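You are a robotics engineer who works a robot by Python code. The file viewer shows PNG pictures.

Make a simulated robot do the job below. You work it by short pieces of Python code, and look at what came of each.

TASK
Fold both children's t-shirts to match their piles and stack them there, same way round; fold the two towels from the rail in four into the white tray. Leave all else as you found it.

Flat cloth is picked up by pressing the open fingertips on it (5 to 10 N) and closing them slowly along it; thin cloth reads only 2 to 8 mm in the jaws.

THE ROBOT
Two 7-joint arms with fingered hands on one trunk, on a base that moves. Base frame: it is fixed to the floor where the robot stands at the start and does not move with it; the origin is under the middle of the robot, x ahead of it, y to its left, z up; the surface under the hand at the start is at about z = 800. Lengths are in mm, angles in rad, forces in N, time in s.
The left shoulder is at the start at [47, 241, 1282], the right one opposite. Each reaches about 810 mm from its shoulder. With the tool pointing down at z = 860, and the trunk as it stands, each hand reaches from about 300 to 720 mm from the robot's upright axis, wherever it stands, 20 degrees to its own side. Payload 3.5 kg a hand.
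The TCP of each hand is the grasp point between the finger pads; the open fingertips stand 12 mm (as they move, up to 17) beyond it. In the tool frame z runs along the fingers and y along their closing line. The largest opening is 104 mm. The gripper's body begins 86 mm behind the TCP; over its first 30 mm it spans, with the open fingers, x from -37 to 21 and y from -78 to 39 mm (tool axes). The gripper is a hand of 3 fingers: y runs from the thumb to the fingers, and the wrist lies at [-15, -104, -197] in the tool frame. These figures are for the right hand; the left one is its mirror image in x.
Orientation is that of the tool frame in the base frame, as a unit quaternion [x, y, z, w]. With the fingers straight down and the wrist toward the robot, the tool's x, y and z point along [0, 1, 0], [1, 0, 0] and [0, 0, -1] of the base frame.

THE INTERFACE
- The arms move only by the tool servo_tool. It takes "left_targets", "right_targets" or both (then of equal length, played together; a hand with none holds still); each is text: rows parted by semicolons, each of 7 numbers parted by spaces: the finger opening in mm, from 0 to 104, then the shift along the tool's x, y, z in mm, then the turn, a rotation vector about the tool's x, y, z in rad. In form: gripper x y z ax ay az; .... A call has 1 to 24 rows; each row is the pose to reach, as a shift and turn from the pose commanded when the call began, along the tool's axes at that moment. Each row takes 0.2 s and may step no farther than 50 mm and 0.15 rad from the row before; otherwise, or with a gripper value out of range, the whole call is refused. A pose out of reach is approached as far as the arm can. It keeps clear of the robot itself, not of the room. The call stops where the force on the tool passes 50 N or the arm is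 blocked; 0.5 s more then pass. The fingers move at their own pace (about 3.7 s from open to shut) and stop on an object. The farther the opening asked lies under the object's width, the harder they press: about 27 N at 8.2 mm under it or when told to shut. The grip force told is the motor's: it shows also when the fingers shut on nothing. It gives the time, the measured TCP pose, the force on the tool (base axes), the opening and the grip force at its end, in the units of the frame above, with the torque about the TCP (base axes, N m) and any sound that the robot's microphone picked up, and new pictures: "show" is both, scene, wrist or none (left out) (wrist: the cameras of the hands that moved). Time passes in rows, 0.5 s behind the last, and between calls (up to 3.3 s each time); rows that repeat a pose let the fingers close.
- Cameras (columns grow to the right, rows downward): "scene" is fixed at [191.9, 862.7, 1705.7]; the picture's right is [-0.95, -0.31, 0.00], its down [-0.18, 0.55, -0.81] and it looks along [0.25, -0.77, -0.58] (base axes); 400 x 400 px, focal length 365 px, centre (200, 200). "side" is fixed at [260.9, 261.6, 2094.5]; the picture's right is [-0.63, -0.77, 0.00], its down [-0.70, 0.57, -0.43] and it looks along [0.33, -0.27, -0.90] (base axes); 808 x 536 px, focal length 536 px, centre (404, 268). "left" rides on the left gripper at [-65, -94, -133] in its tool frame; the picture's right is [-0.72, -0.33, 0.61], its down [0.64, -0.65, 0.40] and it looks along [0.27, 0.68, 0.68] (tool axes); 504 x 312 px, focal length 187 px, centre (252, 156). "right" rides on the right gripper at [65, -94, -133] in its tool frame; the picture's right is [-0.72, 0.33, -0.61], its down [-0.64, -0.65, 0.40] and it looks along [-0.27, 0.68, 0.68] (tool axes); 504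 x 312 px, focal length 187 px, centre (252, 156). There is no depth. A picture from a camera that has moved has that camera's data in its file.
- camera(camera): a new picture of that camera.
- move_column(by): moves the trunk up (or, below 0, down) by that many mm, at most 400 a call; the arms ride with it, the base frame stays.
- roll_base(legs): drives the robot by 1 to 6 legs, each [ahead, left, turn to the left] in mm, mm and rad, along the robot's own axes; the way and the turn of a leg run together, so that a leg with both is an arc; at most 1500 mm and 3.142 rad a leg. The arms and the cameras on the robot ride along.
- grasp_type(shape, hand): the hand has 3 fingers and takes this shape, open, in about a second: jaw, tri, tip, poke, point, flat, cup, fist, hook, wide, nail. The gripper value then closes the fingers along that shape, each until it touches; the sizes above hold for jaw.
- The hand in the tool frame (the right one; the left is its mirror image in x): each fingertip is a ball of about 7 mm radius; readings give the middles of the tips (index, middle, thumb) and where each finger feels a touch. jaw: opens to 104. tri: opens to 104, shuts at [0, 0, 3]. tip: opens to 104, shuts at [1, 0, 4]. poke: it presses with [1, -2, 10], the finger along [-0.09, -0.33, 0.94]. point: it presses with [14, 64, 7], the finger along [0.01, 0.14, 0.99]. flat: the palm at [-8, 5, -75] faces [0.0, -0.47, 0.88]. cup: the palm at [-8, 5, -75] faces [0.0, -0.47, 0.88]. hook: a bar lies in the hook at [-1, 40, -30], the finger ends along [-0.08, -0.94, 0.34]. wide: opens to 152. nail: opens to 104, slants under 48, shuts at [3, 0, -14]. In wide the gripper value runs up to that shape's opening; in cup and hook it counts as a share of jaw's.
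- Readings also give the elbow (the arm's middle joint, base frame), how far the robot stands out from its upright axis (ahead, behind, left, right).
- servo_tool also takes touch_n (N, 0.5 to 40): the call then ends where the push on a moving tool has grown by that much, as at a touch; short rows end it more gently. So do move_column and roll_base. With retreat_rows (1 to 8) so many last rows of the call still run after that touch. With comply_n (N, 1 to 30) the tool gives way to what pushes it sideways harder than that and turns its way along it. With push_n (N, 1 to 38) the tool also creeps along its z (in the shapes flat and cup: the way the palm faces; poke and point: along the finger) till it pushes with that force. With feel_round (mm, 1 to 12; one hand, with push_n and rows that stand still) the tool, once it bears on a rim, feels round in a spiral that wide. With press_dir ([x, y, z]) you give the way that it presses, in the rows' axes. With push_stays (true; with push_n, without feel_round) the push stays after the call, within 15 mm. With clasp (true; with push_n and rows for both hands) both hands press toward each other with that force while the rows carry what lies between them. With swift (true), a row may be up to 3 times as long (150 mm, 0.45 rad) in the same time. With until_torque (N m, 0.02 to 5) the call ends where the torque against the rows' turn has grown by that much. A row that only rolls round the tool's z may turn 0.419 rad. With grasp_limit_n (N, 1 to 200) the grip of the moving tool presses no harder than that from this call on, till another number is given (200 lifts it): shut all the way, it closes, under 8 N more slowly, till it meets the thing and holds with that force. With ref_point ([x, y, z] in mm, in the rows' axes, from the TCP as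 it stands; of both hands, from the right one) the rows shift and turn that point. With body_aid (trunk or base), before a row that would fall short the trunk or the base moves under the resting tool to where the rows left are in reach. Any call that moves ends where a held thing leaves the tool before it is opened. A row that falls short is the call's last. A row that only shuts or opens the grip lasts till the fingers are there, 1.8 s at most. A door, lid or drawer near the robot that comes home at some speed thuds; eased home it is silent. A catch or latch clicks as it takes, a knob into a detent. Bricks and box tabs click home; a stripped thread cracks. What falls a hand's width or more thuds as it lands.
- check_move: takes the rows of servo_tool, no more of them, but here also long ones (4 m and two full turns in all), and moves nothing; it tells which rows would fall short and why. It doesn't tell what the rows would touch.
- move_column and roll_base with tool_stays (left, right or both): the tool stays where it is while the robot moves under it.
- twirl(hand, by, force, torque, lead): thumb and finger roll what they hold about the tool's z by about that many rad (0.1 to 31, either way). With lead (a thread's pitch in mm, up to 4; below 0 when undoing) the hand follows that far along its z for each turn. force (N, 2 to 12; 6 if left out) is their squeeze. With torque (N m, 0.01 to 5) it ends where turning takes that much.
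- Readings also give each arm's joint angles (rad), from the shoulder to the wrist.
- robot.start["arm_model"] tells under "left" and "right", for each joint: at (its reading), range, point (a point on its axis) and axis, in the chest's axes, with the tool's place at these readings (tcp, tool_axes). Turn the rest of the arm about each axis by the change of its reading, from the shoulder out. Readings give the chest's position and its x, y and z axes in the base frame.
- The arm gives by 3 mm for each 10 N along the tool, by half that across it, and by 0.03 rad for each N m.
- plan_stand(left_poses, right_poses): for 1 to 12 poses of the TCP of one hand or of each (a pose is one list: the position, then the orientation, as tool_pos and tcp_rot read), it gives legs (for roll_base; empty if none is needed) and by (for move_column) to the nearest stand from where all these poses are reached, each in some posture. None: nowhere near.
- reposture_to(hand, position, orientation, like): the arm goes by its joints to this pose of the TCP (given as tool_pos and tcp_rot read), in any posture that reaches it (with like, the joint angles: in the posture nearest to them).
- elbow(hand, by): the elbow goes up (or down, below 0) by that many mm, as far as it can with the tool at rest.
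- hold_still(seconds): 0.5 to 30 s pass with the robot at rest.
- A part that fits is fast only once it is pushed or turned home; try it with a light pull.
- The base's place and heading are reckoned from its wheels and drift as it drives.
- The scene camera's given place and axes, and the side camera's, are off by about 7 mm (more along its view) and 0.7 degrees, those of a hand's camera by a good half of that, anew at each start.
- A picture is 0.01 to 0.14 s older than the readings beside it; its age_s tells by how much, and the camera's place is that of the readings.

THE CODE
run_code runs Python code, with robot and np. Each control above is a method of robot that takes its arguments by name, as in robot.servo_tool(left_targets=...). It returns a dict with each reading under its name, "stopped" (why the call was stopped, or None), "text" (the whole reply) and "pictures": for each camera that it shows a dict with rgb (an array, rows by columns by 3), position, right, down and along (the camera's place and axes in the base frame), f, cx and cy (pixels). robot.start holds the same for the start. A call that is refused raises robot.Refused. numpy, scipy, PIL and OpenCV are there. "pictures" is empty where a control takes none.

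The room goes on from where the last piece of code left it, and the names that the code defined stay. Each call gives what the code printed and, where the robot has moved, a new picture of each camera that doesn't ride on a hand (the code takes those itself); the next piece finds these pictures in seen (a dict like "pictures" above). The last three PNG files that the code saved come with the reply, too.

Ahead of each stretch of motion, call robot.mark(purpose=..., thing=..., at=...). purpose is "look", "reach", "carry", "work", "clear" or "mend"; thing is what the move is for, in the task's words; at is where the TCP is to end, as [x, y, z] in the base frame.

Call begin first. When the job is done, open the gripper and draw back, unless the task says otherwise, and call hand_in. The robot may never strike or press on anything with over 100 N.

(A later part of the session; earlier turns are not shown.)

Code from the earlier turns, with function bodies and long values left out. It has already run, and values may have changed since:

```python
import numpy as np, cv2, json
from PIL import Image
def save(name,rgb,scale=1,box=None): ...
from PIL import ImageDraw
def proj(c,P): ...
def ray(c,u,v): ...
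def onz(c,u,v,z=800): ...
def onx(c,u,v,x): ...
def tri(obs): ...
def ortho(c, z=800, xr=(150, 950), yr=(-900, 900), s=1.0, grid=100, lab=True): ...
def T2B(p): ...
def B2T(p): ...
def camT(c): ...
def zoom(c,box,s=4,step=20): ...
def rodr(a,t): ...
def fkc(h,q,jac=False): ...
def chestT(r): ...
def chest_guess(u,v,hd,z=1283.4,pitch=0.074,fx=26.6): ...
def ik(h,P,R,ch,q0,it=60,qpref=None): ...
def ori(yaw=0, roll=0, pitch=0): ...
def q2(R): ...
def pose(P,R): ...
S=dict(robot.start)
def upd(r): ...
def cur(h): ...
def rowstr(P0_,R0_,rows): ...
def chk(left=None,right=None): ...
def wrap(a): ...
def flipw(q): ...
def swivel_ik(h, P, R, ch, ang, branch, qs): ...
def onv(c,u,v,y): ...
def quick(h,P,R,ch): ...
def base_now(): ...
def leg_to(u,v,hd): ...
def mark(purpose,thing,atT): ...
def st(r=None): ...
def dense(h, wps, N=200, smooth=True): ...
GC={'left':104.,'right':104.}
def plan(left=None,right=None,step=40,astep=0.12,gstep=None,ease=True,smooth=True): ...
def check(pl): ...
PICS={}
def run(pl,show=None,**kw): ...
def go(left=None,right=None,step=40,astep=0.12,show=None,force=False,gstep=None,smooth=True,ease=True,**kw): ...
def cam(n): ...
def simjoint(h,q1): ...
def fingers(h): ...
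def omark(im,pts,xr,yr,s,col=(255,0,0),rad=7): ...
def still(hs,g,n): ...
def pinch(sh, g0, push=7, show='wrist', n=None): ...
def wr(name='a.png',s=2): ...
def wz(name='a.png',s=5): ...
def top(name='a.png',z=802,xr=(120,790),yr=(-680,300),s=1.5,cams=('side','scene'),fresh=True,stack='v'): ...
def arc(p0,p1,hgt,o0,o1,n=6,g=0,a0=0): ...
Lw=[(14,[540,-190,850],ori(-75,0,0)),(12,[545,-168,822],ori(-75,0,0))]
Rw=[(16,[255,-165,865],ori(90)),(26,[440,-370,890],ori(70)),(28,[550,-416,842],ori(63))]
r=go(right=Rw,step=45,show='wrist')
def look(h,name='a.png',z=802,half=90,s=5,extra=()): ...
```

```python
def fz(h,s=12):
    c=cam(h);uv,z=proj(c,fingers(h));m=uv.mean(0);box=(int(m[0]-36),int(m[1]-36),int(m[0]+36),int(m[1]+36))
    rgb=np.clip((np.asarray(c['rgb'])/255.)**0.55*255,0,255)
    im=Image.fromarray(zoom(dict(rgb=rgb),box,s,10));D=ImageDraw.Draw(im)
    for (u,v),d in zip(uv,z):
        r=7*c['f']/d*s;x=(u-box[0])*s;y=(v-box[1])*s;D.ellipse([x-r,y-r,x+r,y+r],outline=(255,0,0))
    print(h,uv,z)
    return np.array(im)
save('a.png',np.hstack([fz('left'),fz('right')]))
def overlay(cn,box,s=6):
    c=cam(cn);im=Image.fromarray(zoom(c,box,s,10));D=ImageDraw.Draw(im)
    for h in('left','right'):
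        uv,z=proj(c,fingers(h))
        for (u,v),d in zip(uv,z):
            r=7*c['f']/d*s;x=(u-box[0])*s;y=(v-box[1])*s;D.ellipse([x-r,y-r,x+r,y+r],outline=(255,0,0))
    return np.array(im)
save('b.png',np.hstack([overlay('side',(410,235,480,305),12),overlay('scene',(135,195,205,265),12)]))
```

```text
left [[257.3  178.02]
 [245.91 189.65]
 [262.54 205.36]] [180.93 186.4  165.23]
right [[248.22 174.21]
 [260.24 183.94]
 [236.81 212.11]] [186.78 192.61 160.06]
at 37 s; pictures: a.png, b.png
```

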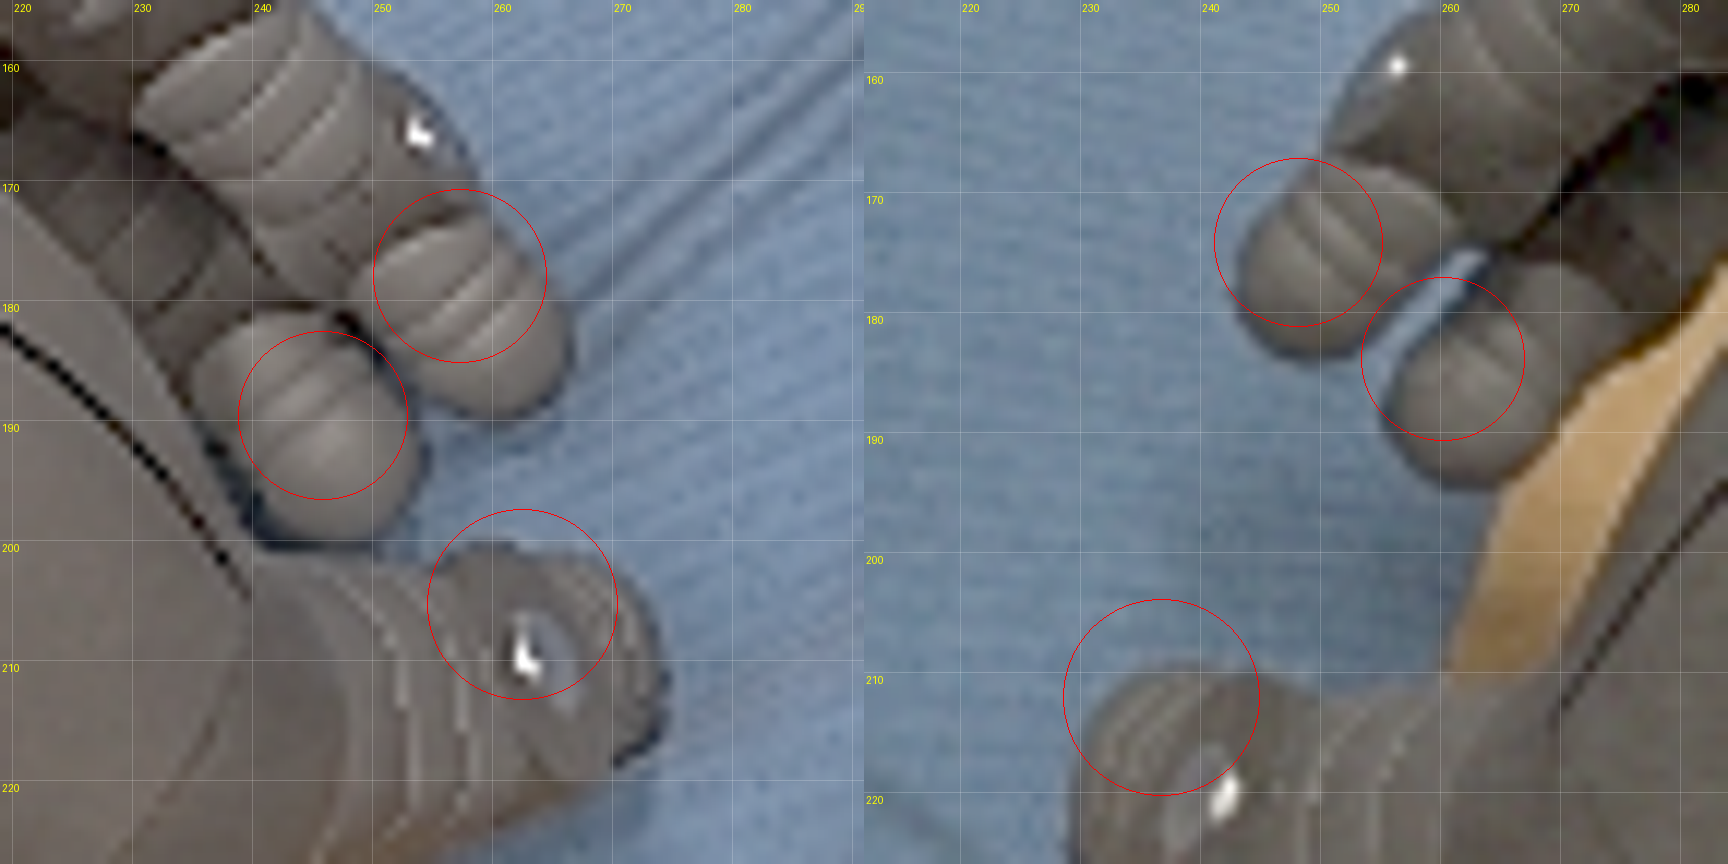

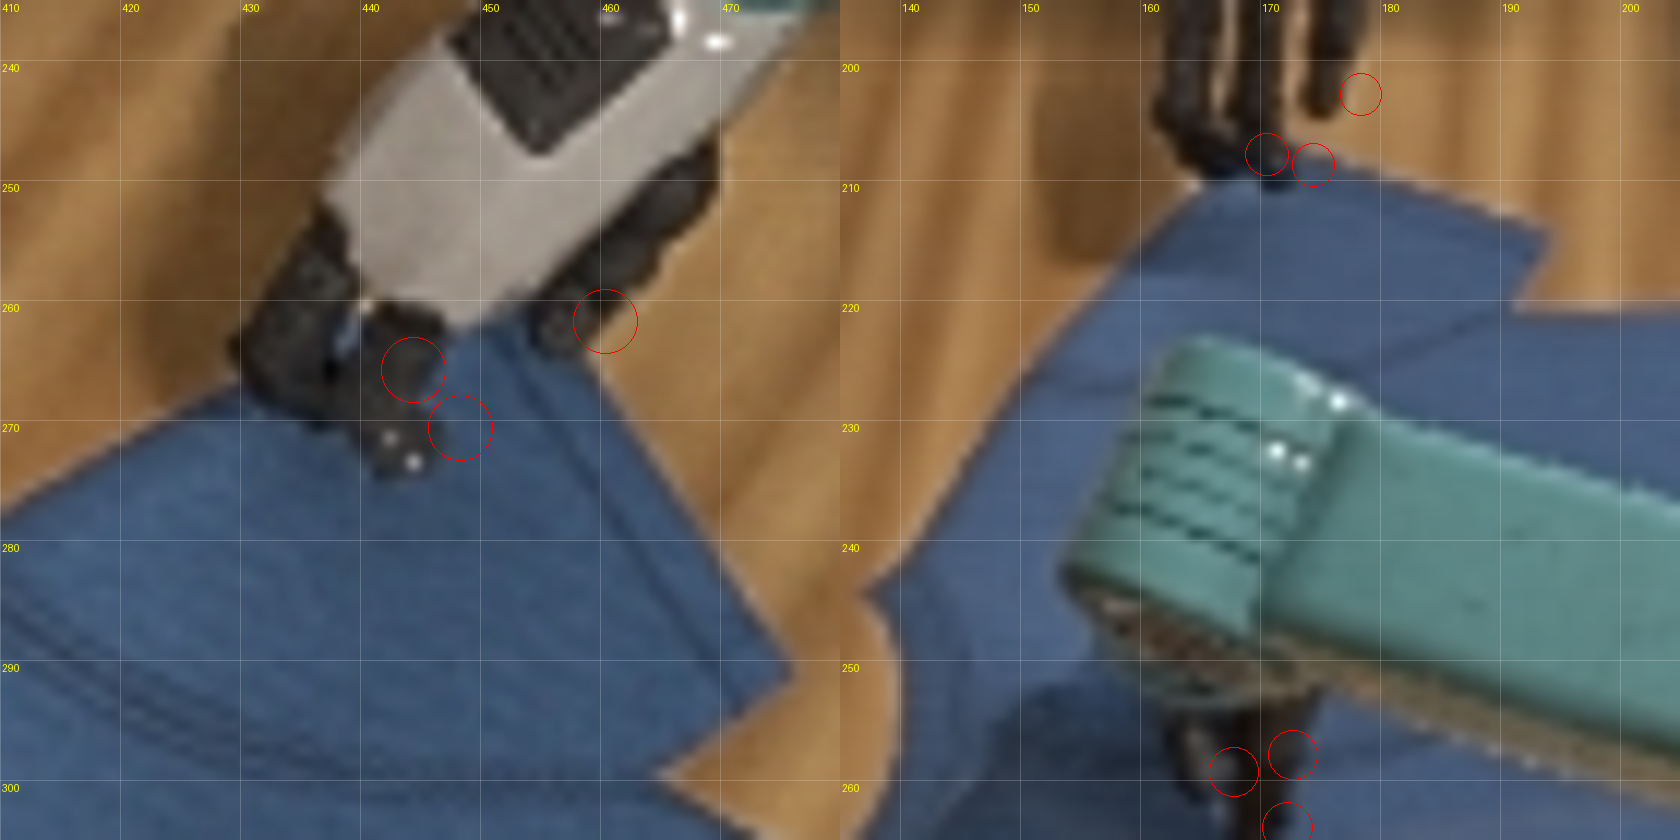

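```python
CAL={'left':(2.3,4.0),'right':(1.7,3.6),'side':(-4.3,1.3),'scene':(-3.3,0.3)}
def cal(n,c):
    c=dict(c);du,dv=CAL[n]
    if n in('left','right'):
        c['position']=c['position']-0.75*(du*c['right']+dv*c['down'])*180/c['f']; c['cx']+=.25*du;c['cy']+=.25*dv
    else: c['cx']+=du;c['cy']+=dv
    return c
HIST=[]
def cam(n):
    p=robot.camera(camera=n)['pictures'][n]; PICS[n]=cal(n,camT(p)); HIST.append((n,S['clock'],PICS[n])); return PICS[n]
def run(pl,show=None,**kw):
    n=len(next(iter(pl.values()))); nc=int(np.ceil(n/24)); b=np.linspace(0,n,nc+1).round().astype(int)
    for i in range(nc):
        k={h+'_targets':rowstr(*cur(h),rows[b[i]:b[i+1]]) for h,rows in pl.items()}
        r=upd(robot.servo_tool(**k,**kw))
        for h,rows in pl.items(): GC[h]=rows[b[i+1]-1][0]
        if r['stopped']: print('STOPPED',r['stopped']);break
    if show:
        for h in('left','right'): cam(h)
    for h,rows in pl.items():
        e=np.linalg.norm(cur(h)[0]-rows[-1][1])
        if e>4 and not kw.get('push_n') and not kw.get('touch_n'): print('!!',h,'off by',round(e,1))
    return r
cam('right');save('a.png',look('right'))
top('b.png',yr=(-560,160),s=1.25,stack='h')
```

```text
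at 37 s; pictures: a.png, b.png
```

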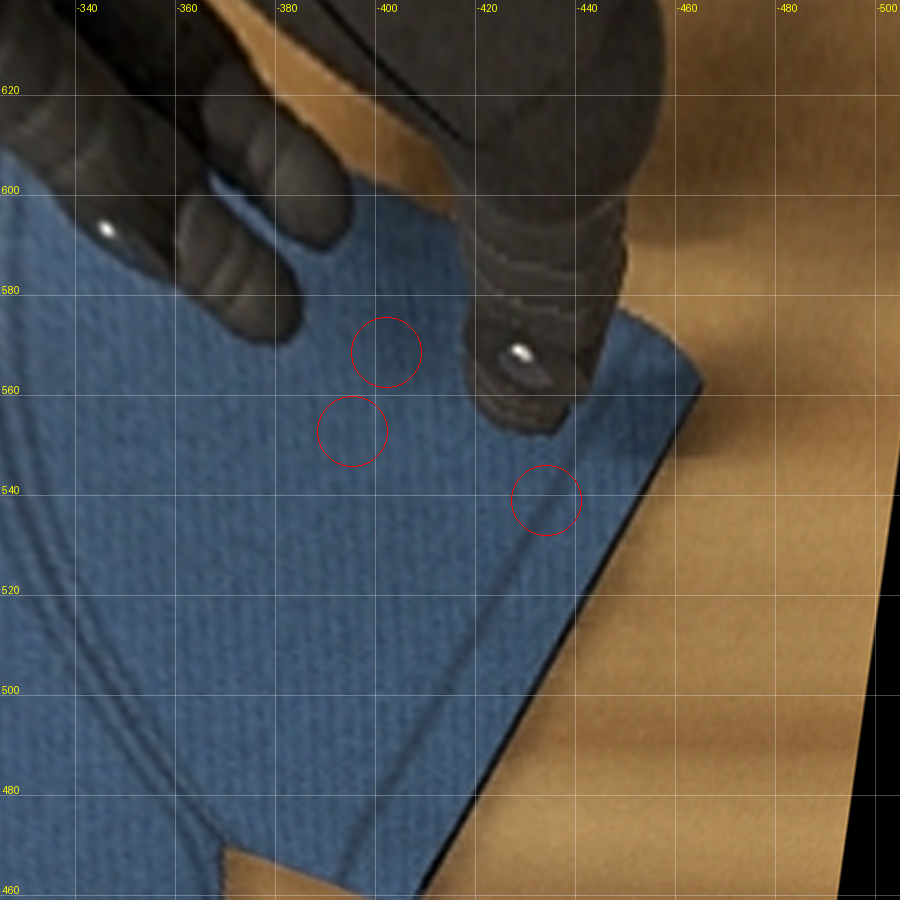

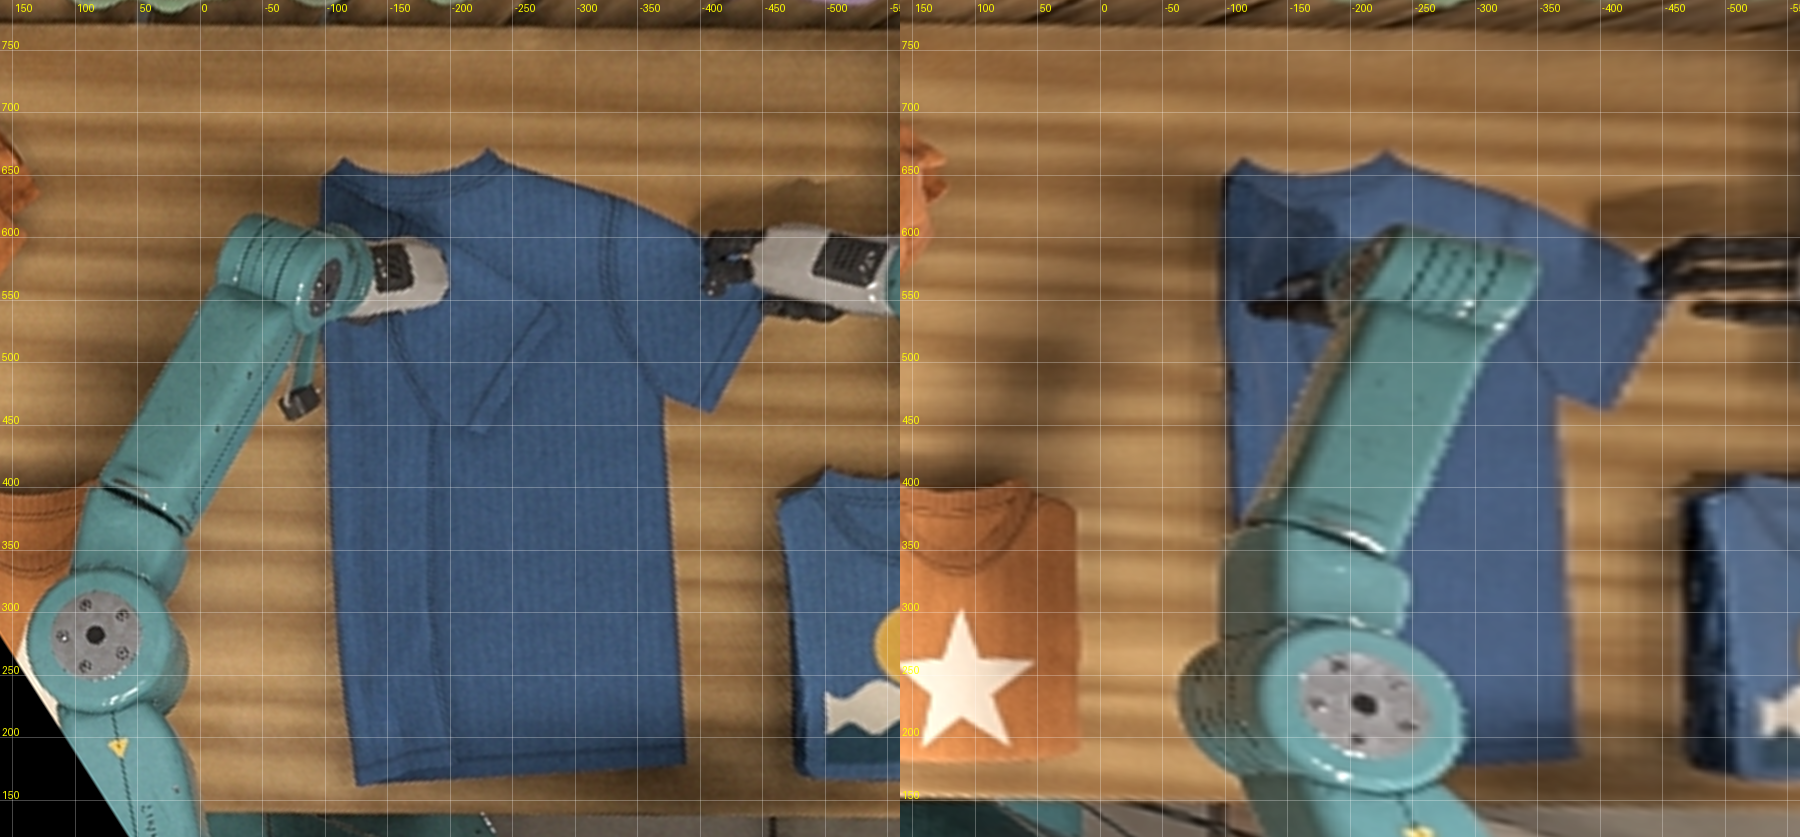

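```python
mark('reach','blue t-shirt, right sleeve',[546,-425,813])
r=go(right=[(28,[546,-425,817],ori(63))],step=15)
r=run(still(['right'],28,4),push_n=7,push_stays=True);st(r)
mark('mend','blue t-shirt, left flap',[548,-98,816])
r=go(left=[(12,[549,-98,816],ori(-75))],step=10,show='wrist');st(r);wz('c.png')
top(yr=(-560,160),s=1.25,stack='h')
```

```text
stopped: None | t 39.6 | []
  left [ 547.2 -131.7  816.3] z [ 0. -0. -1.] y [ 0.26 -0.97  0.  ] open 11.7 gf 0.1 F [-0.3 -0.7  0.8] q [ 1.36  0.29 -1.3   0.85  1.71 -1.02 -0.95] elb [ 285.   91. 1058.]
  right [ 547.2 -425.2  813.3] z [ 0.  0. -1.] y [0.45 0.89 0.01] open 26.9 gf 0.1 F [-1.4 -0.4  8.2] q [ 1.37  0.6  -1.4   0.98  1.87 -0.93 -0.96] elb [ 250. -599. 1071.]
stopped: None | t 41.3 | []
  left [549.4 -97.9 816. ] z [-0.01  0.   -1.  ] y [ 0.26 -0.97 -0.  ] open 12.7 gf 0.1 F [-0.3 -0.6  1. ] q [ 1.35  0.35 -1.26  0.84  1.73 -1.06 -1.01] elb [ 281.  107. 1057.]
  right [ 547.  -424.6  813.4] z [ 0.  0. -1.] y [0.45 0.89 0.01] open 27.5 gf 0.1 F [-0.1  0.4  6.5] q [ 1.37  0.61 -1.4   0.99  1.87 -0.93 -0.95] elb [ 249. -598. 1071.]
at 41 s; pictures: scene, side, c.png, a.png
```

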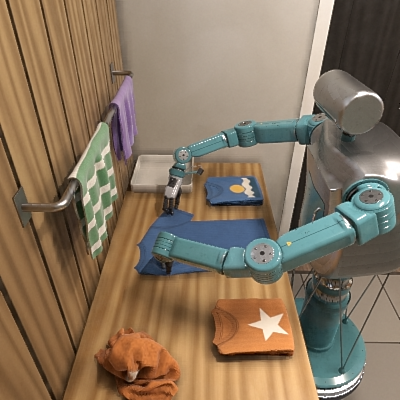

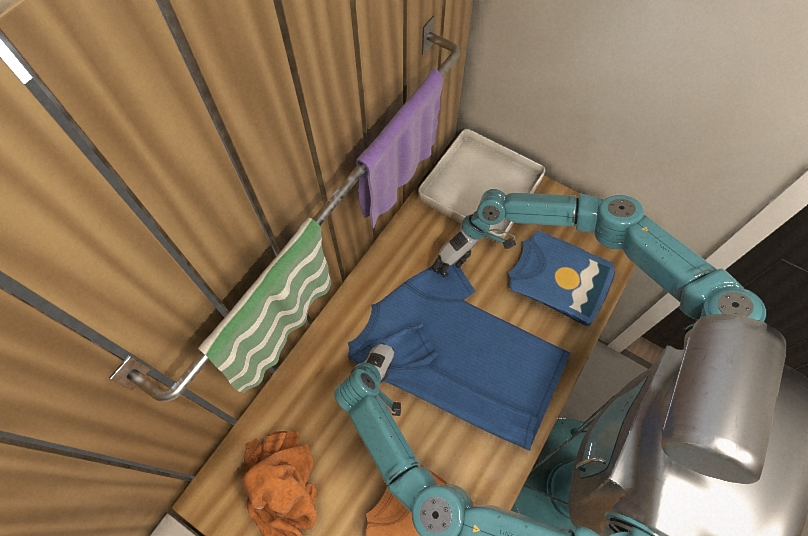

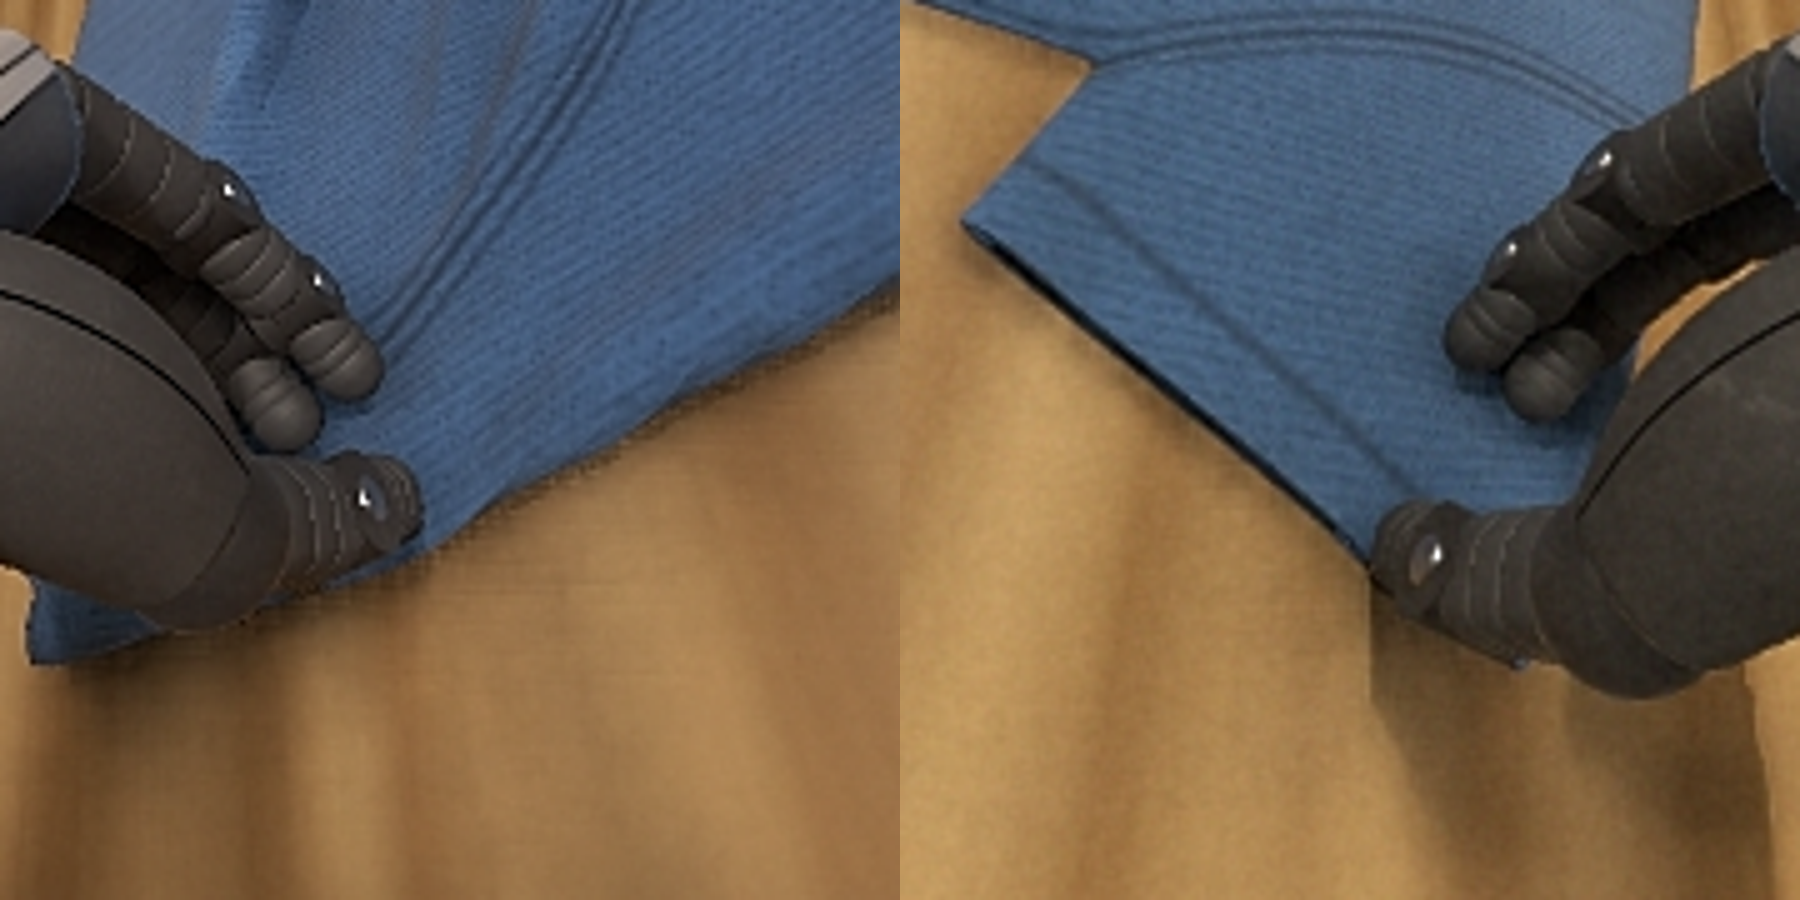

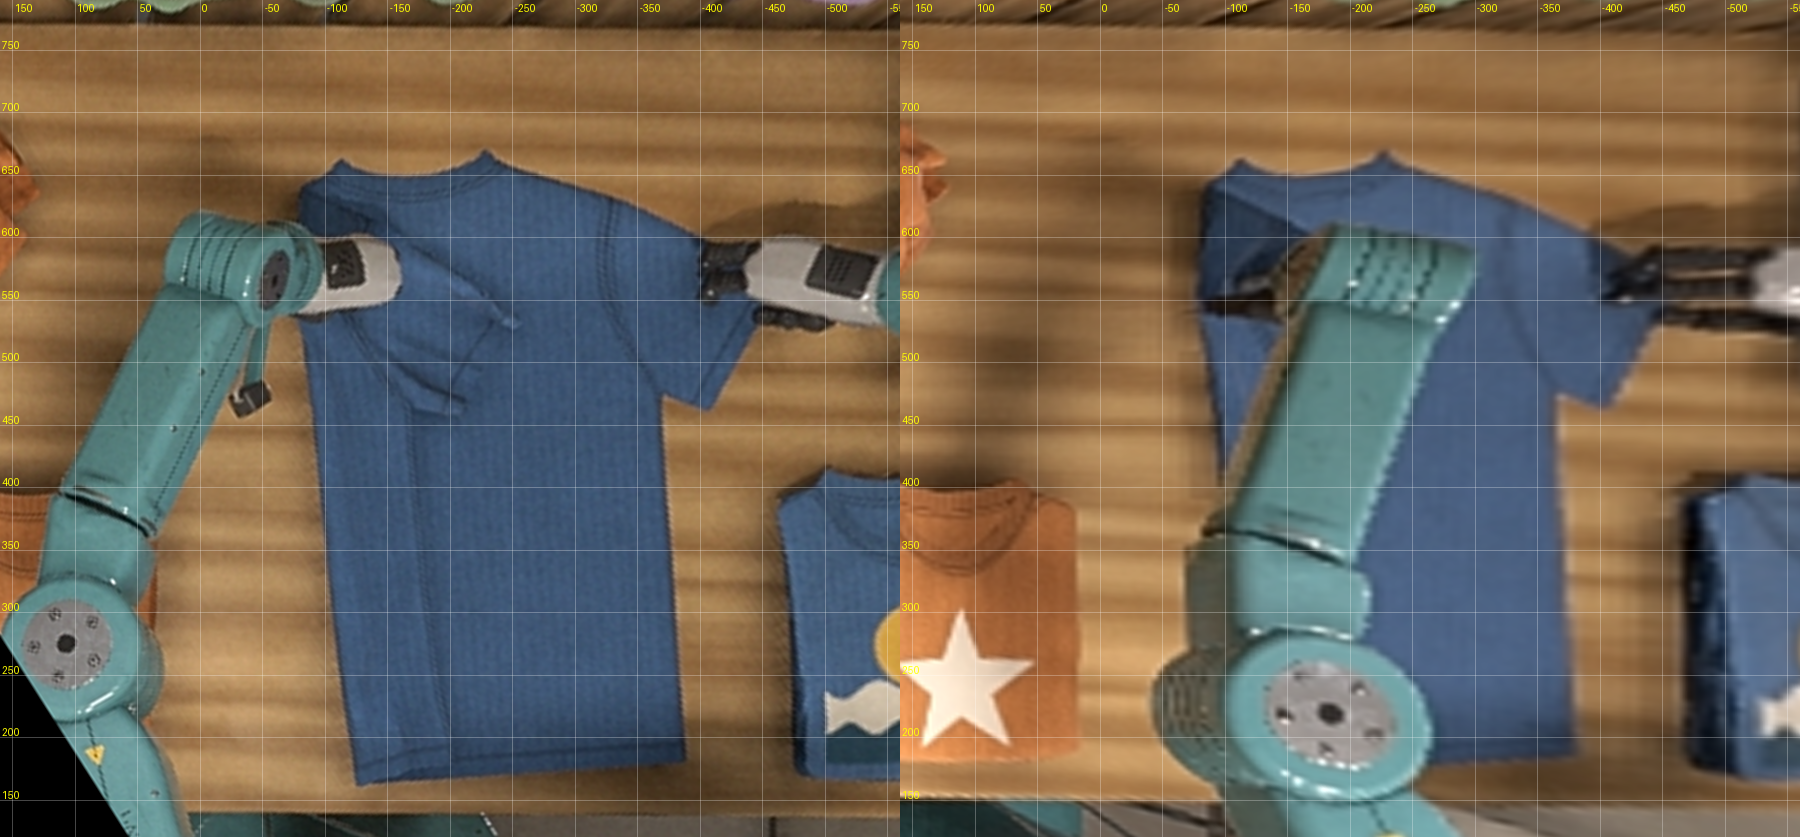

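```python
mark('reach','blue t-shirt, right hem corner',[205,-360,842])
Lw=[(14,[540,-100,850],ori(-77)),(28,[330,-240,890],ori(-94)),(28,[206,-358,842],ori(-98))]
r=go(left=Lw,step=45,show='wrist');st(r)
save('a.png',look('left'))
```

```text
stopped: None | t 44.9 | []
  left [ 207.4 -358.3  840.8] z [ 0. -0. -1.] y [-0.13 -0.99  0.  ] open 27.1 gf 0.2 F [ 0.1 -0.   0.4] q [ 1.28  0.06 -1.6   1.88  1.04 -1.02  0.13] elb [ 278.   19. 1027.]
  right [ 546.9 -424.7  813.1] z [ 0.  0. -1.] y [0.45 0.89 0.01] open 30.5 gf 9.3 F [0.  0.1 6.2] q [ 1.37  0.61 -1.4   0.99  1.87 -0.93 -0.95] elb [ 250. -600. 1070.]
at 45 s; pictures: scene, side, a.png
```

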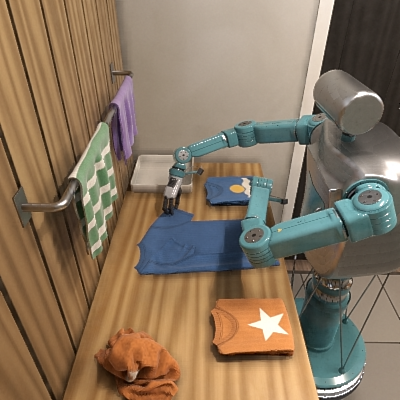

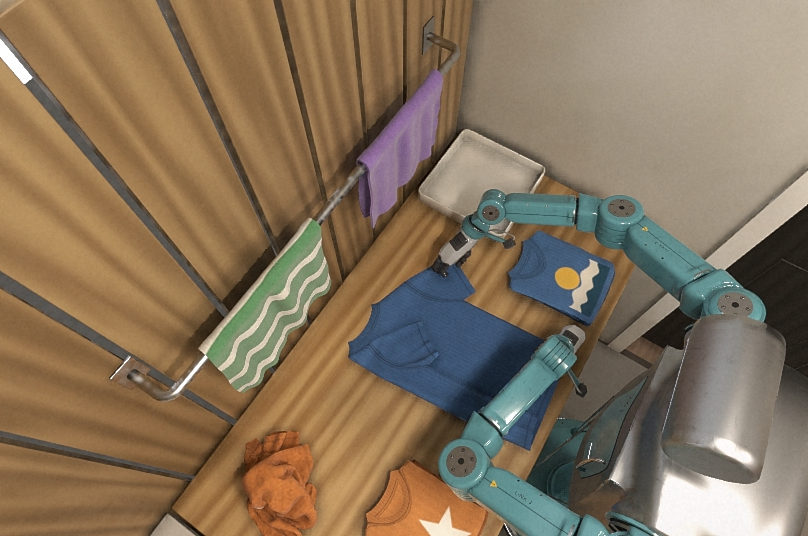

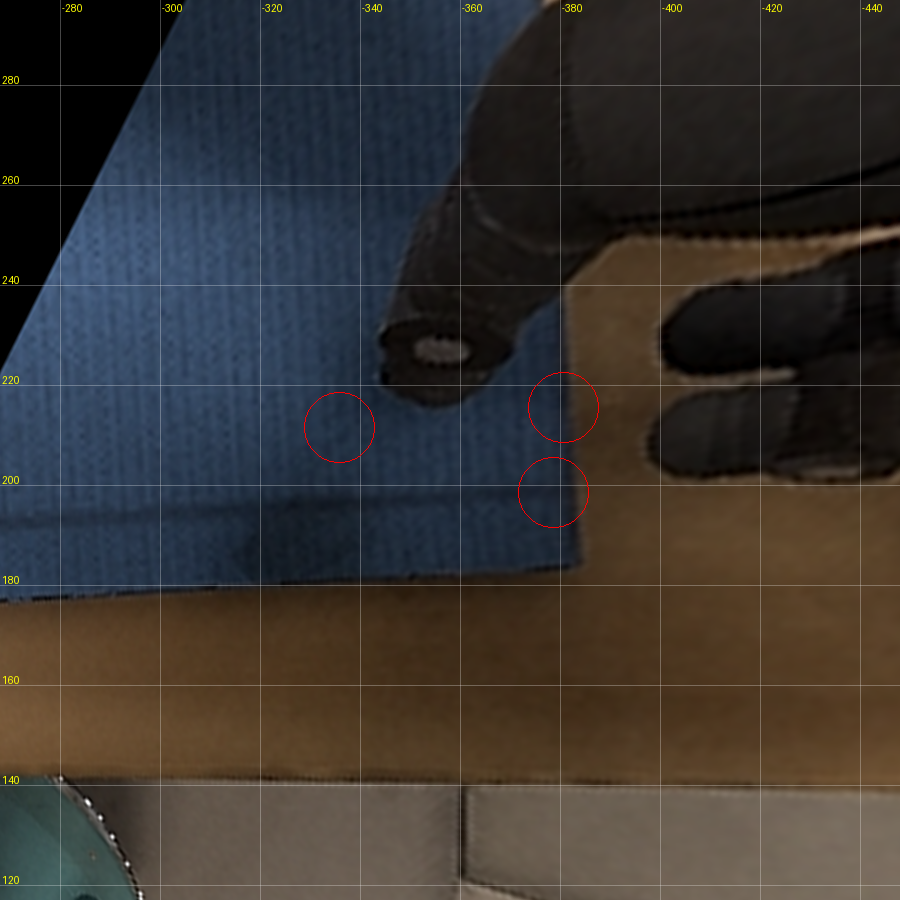

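```python
def pinch(sh,g0,push=7,show='wrist',n=None,pre=0):
    # sh: {hand: mm that the TCP shifts along tool y while closing}
    n=n or int(np.ceil(max(g0.values() if isinstance(g0,dict) else [g0])/5.2))
    pl={}
    for h,k in sh.items():
        P,R=cur(h); g=g0[h] if isinstance(g0,dict) else g0
        rows=[(g,P,R)]*pre
        for i in range(1,n+1):
            f=i/n; rows.append((g*(1-f),P+R[:,1]*k*f,R))
        rows+= [rows[-1]]*2
        pl[h]=rows
    return run(pl,show=show,push_n=push)
mark('reach','blue t-shirt, right hem corner',[204,-356,813])
r=go(left=[(28,[204,-356,816],ori(-98))],step=15)
mark('work','blue t-shirt, pinch right side',[206,-339,812])
r=pinch({'left':-17,'right':15},28,pre=3);st(r);wz('c.png')
top(yr=(-560,160),s=1.25,stack='h')
```

```text
stopped: None | t 48.7 | []
  left [ 205.9 -340.6  811.7] z [ 0. -0. -1.] y [-0.14 -0.99  0.  ] open 5.8 gf 27.5 F [-0.3 -0.1  8.7] q [ 1.23  0.12 -1.64  1.89  1.   -0.96  0.09] elb [ 270.   39. 1012.]
  right [ 554.1 -410.7  812.1] z [ 0.01  0.01 -1.  ] y [0.45 0.89 0.01] open 3.4 gf 27.5 F [-1.6 -0.3  7.9] q [ 1.37  0.56 -1.39  0.94  1.86 -0.93 -0.96] elb [ 257. -585. 1068.]
at 49 s; pictures: scene, side, c.png, a.png
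```

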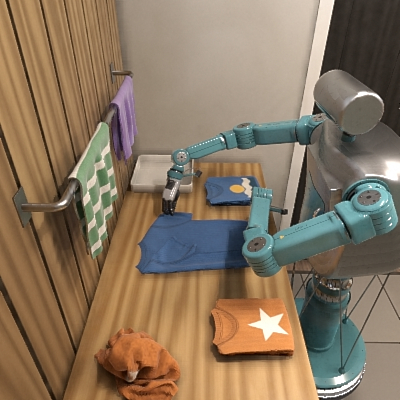

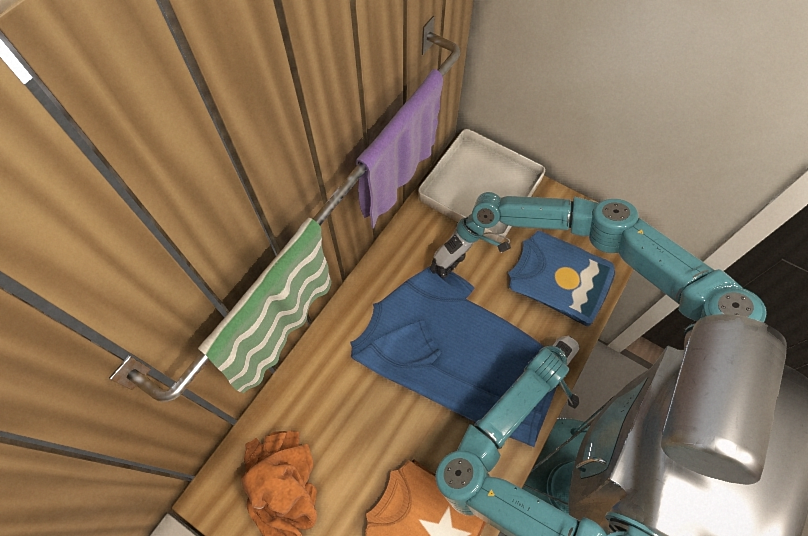

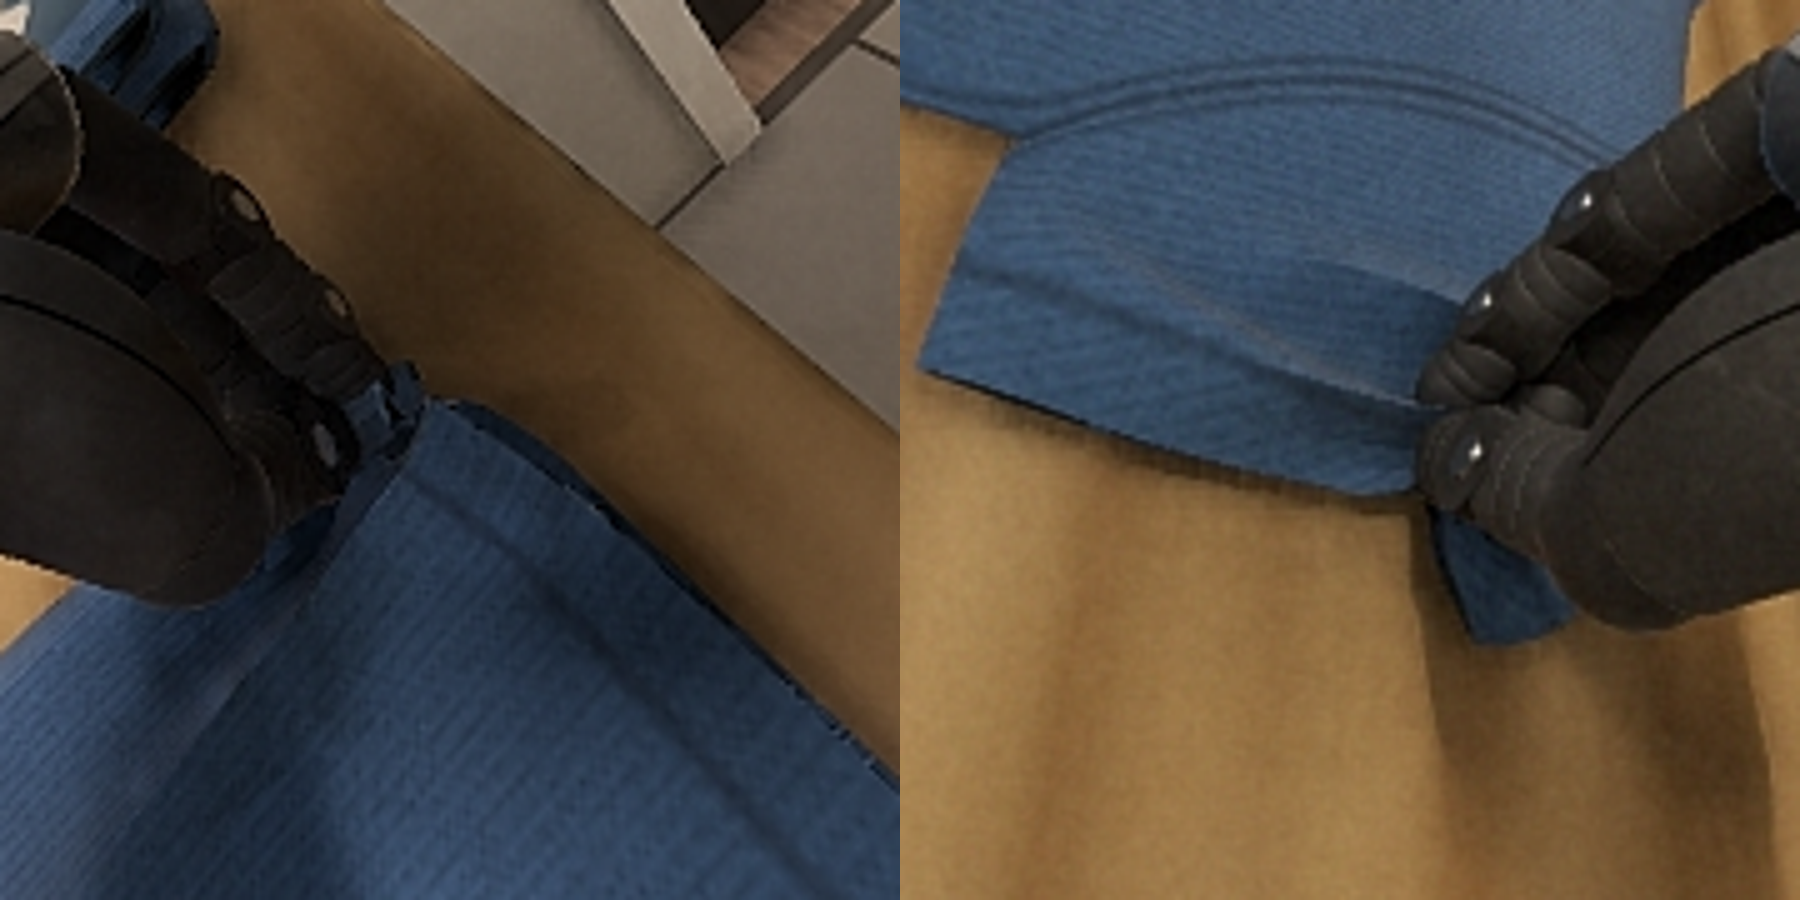

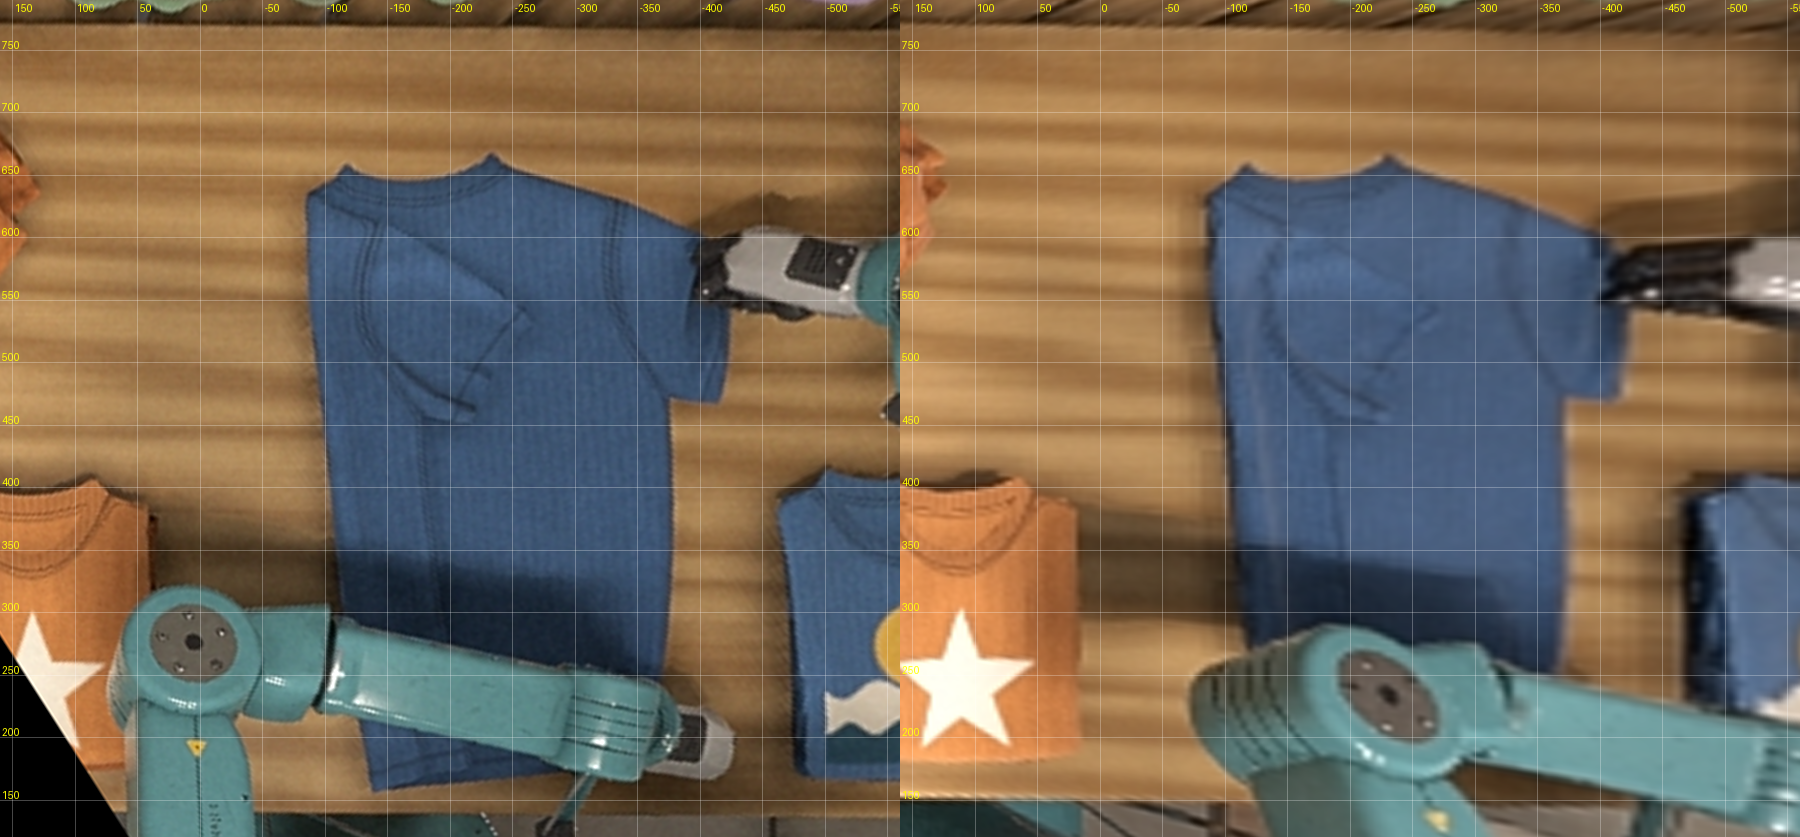

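```python
pL,_=cur('left');pR,_=cur('right')
mark('work','blue t-shirt, fold right side in',[533,-168,828])
Rw=arc(pR,[533,-168,828],95,(63,0,0),(100,-12,0));Lw=arc(pL,[203,-286,824],26,(-98,0,0),(-96,0,10))
r=go(left=Lw,right=Rw,step=24,astep=.08,show='wrist');st(r)
wz('c.png')
top(yr=(-560,160),s=1.25,stack='h')
```

```text
!! left off by 4.1
!! right off by 6.2
stopped: None | t 52.5 | []
  left [ 203.5 -285.4  820. ] z [-0.02 -0.17 -0.99] y [-0.1  -0.98  0.17] open 1.6 gf 26.8 F [-0.2 -0.3  0.9] q [ 1.15  0.42 -1.61  2.12  0.95 -0.8   0.04] elb [ 246.  128. 1001.]
  right [ 533.1 -169.2  821.9] z [ 0.2   0.03 -0.98] y [-0.17  0.98 -0.01] open 0.0 gf 27.2 F [-0.8 -0.1  1.4] q [ 1.41 -0.03 -1.38  0.62  1.8  -1.02 -1.39] elb [ 290. -415. 1070.]
at 53 s; pictures: scene, side, c.png, a.png
```

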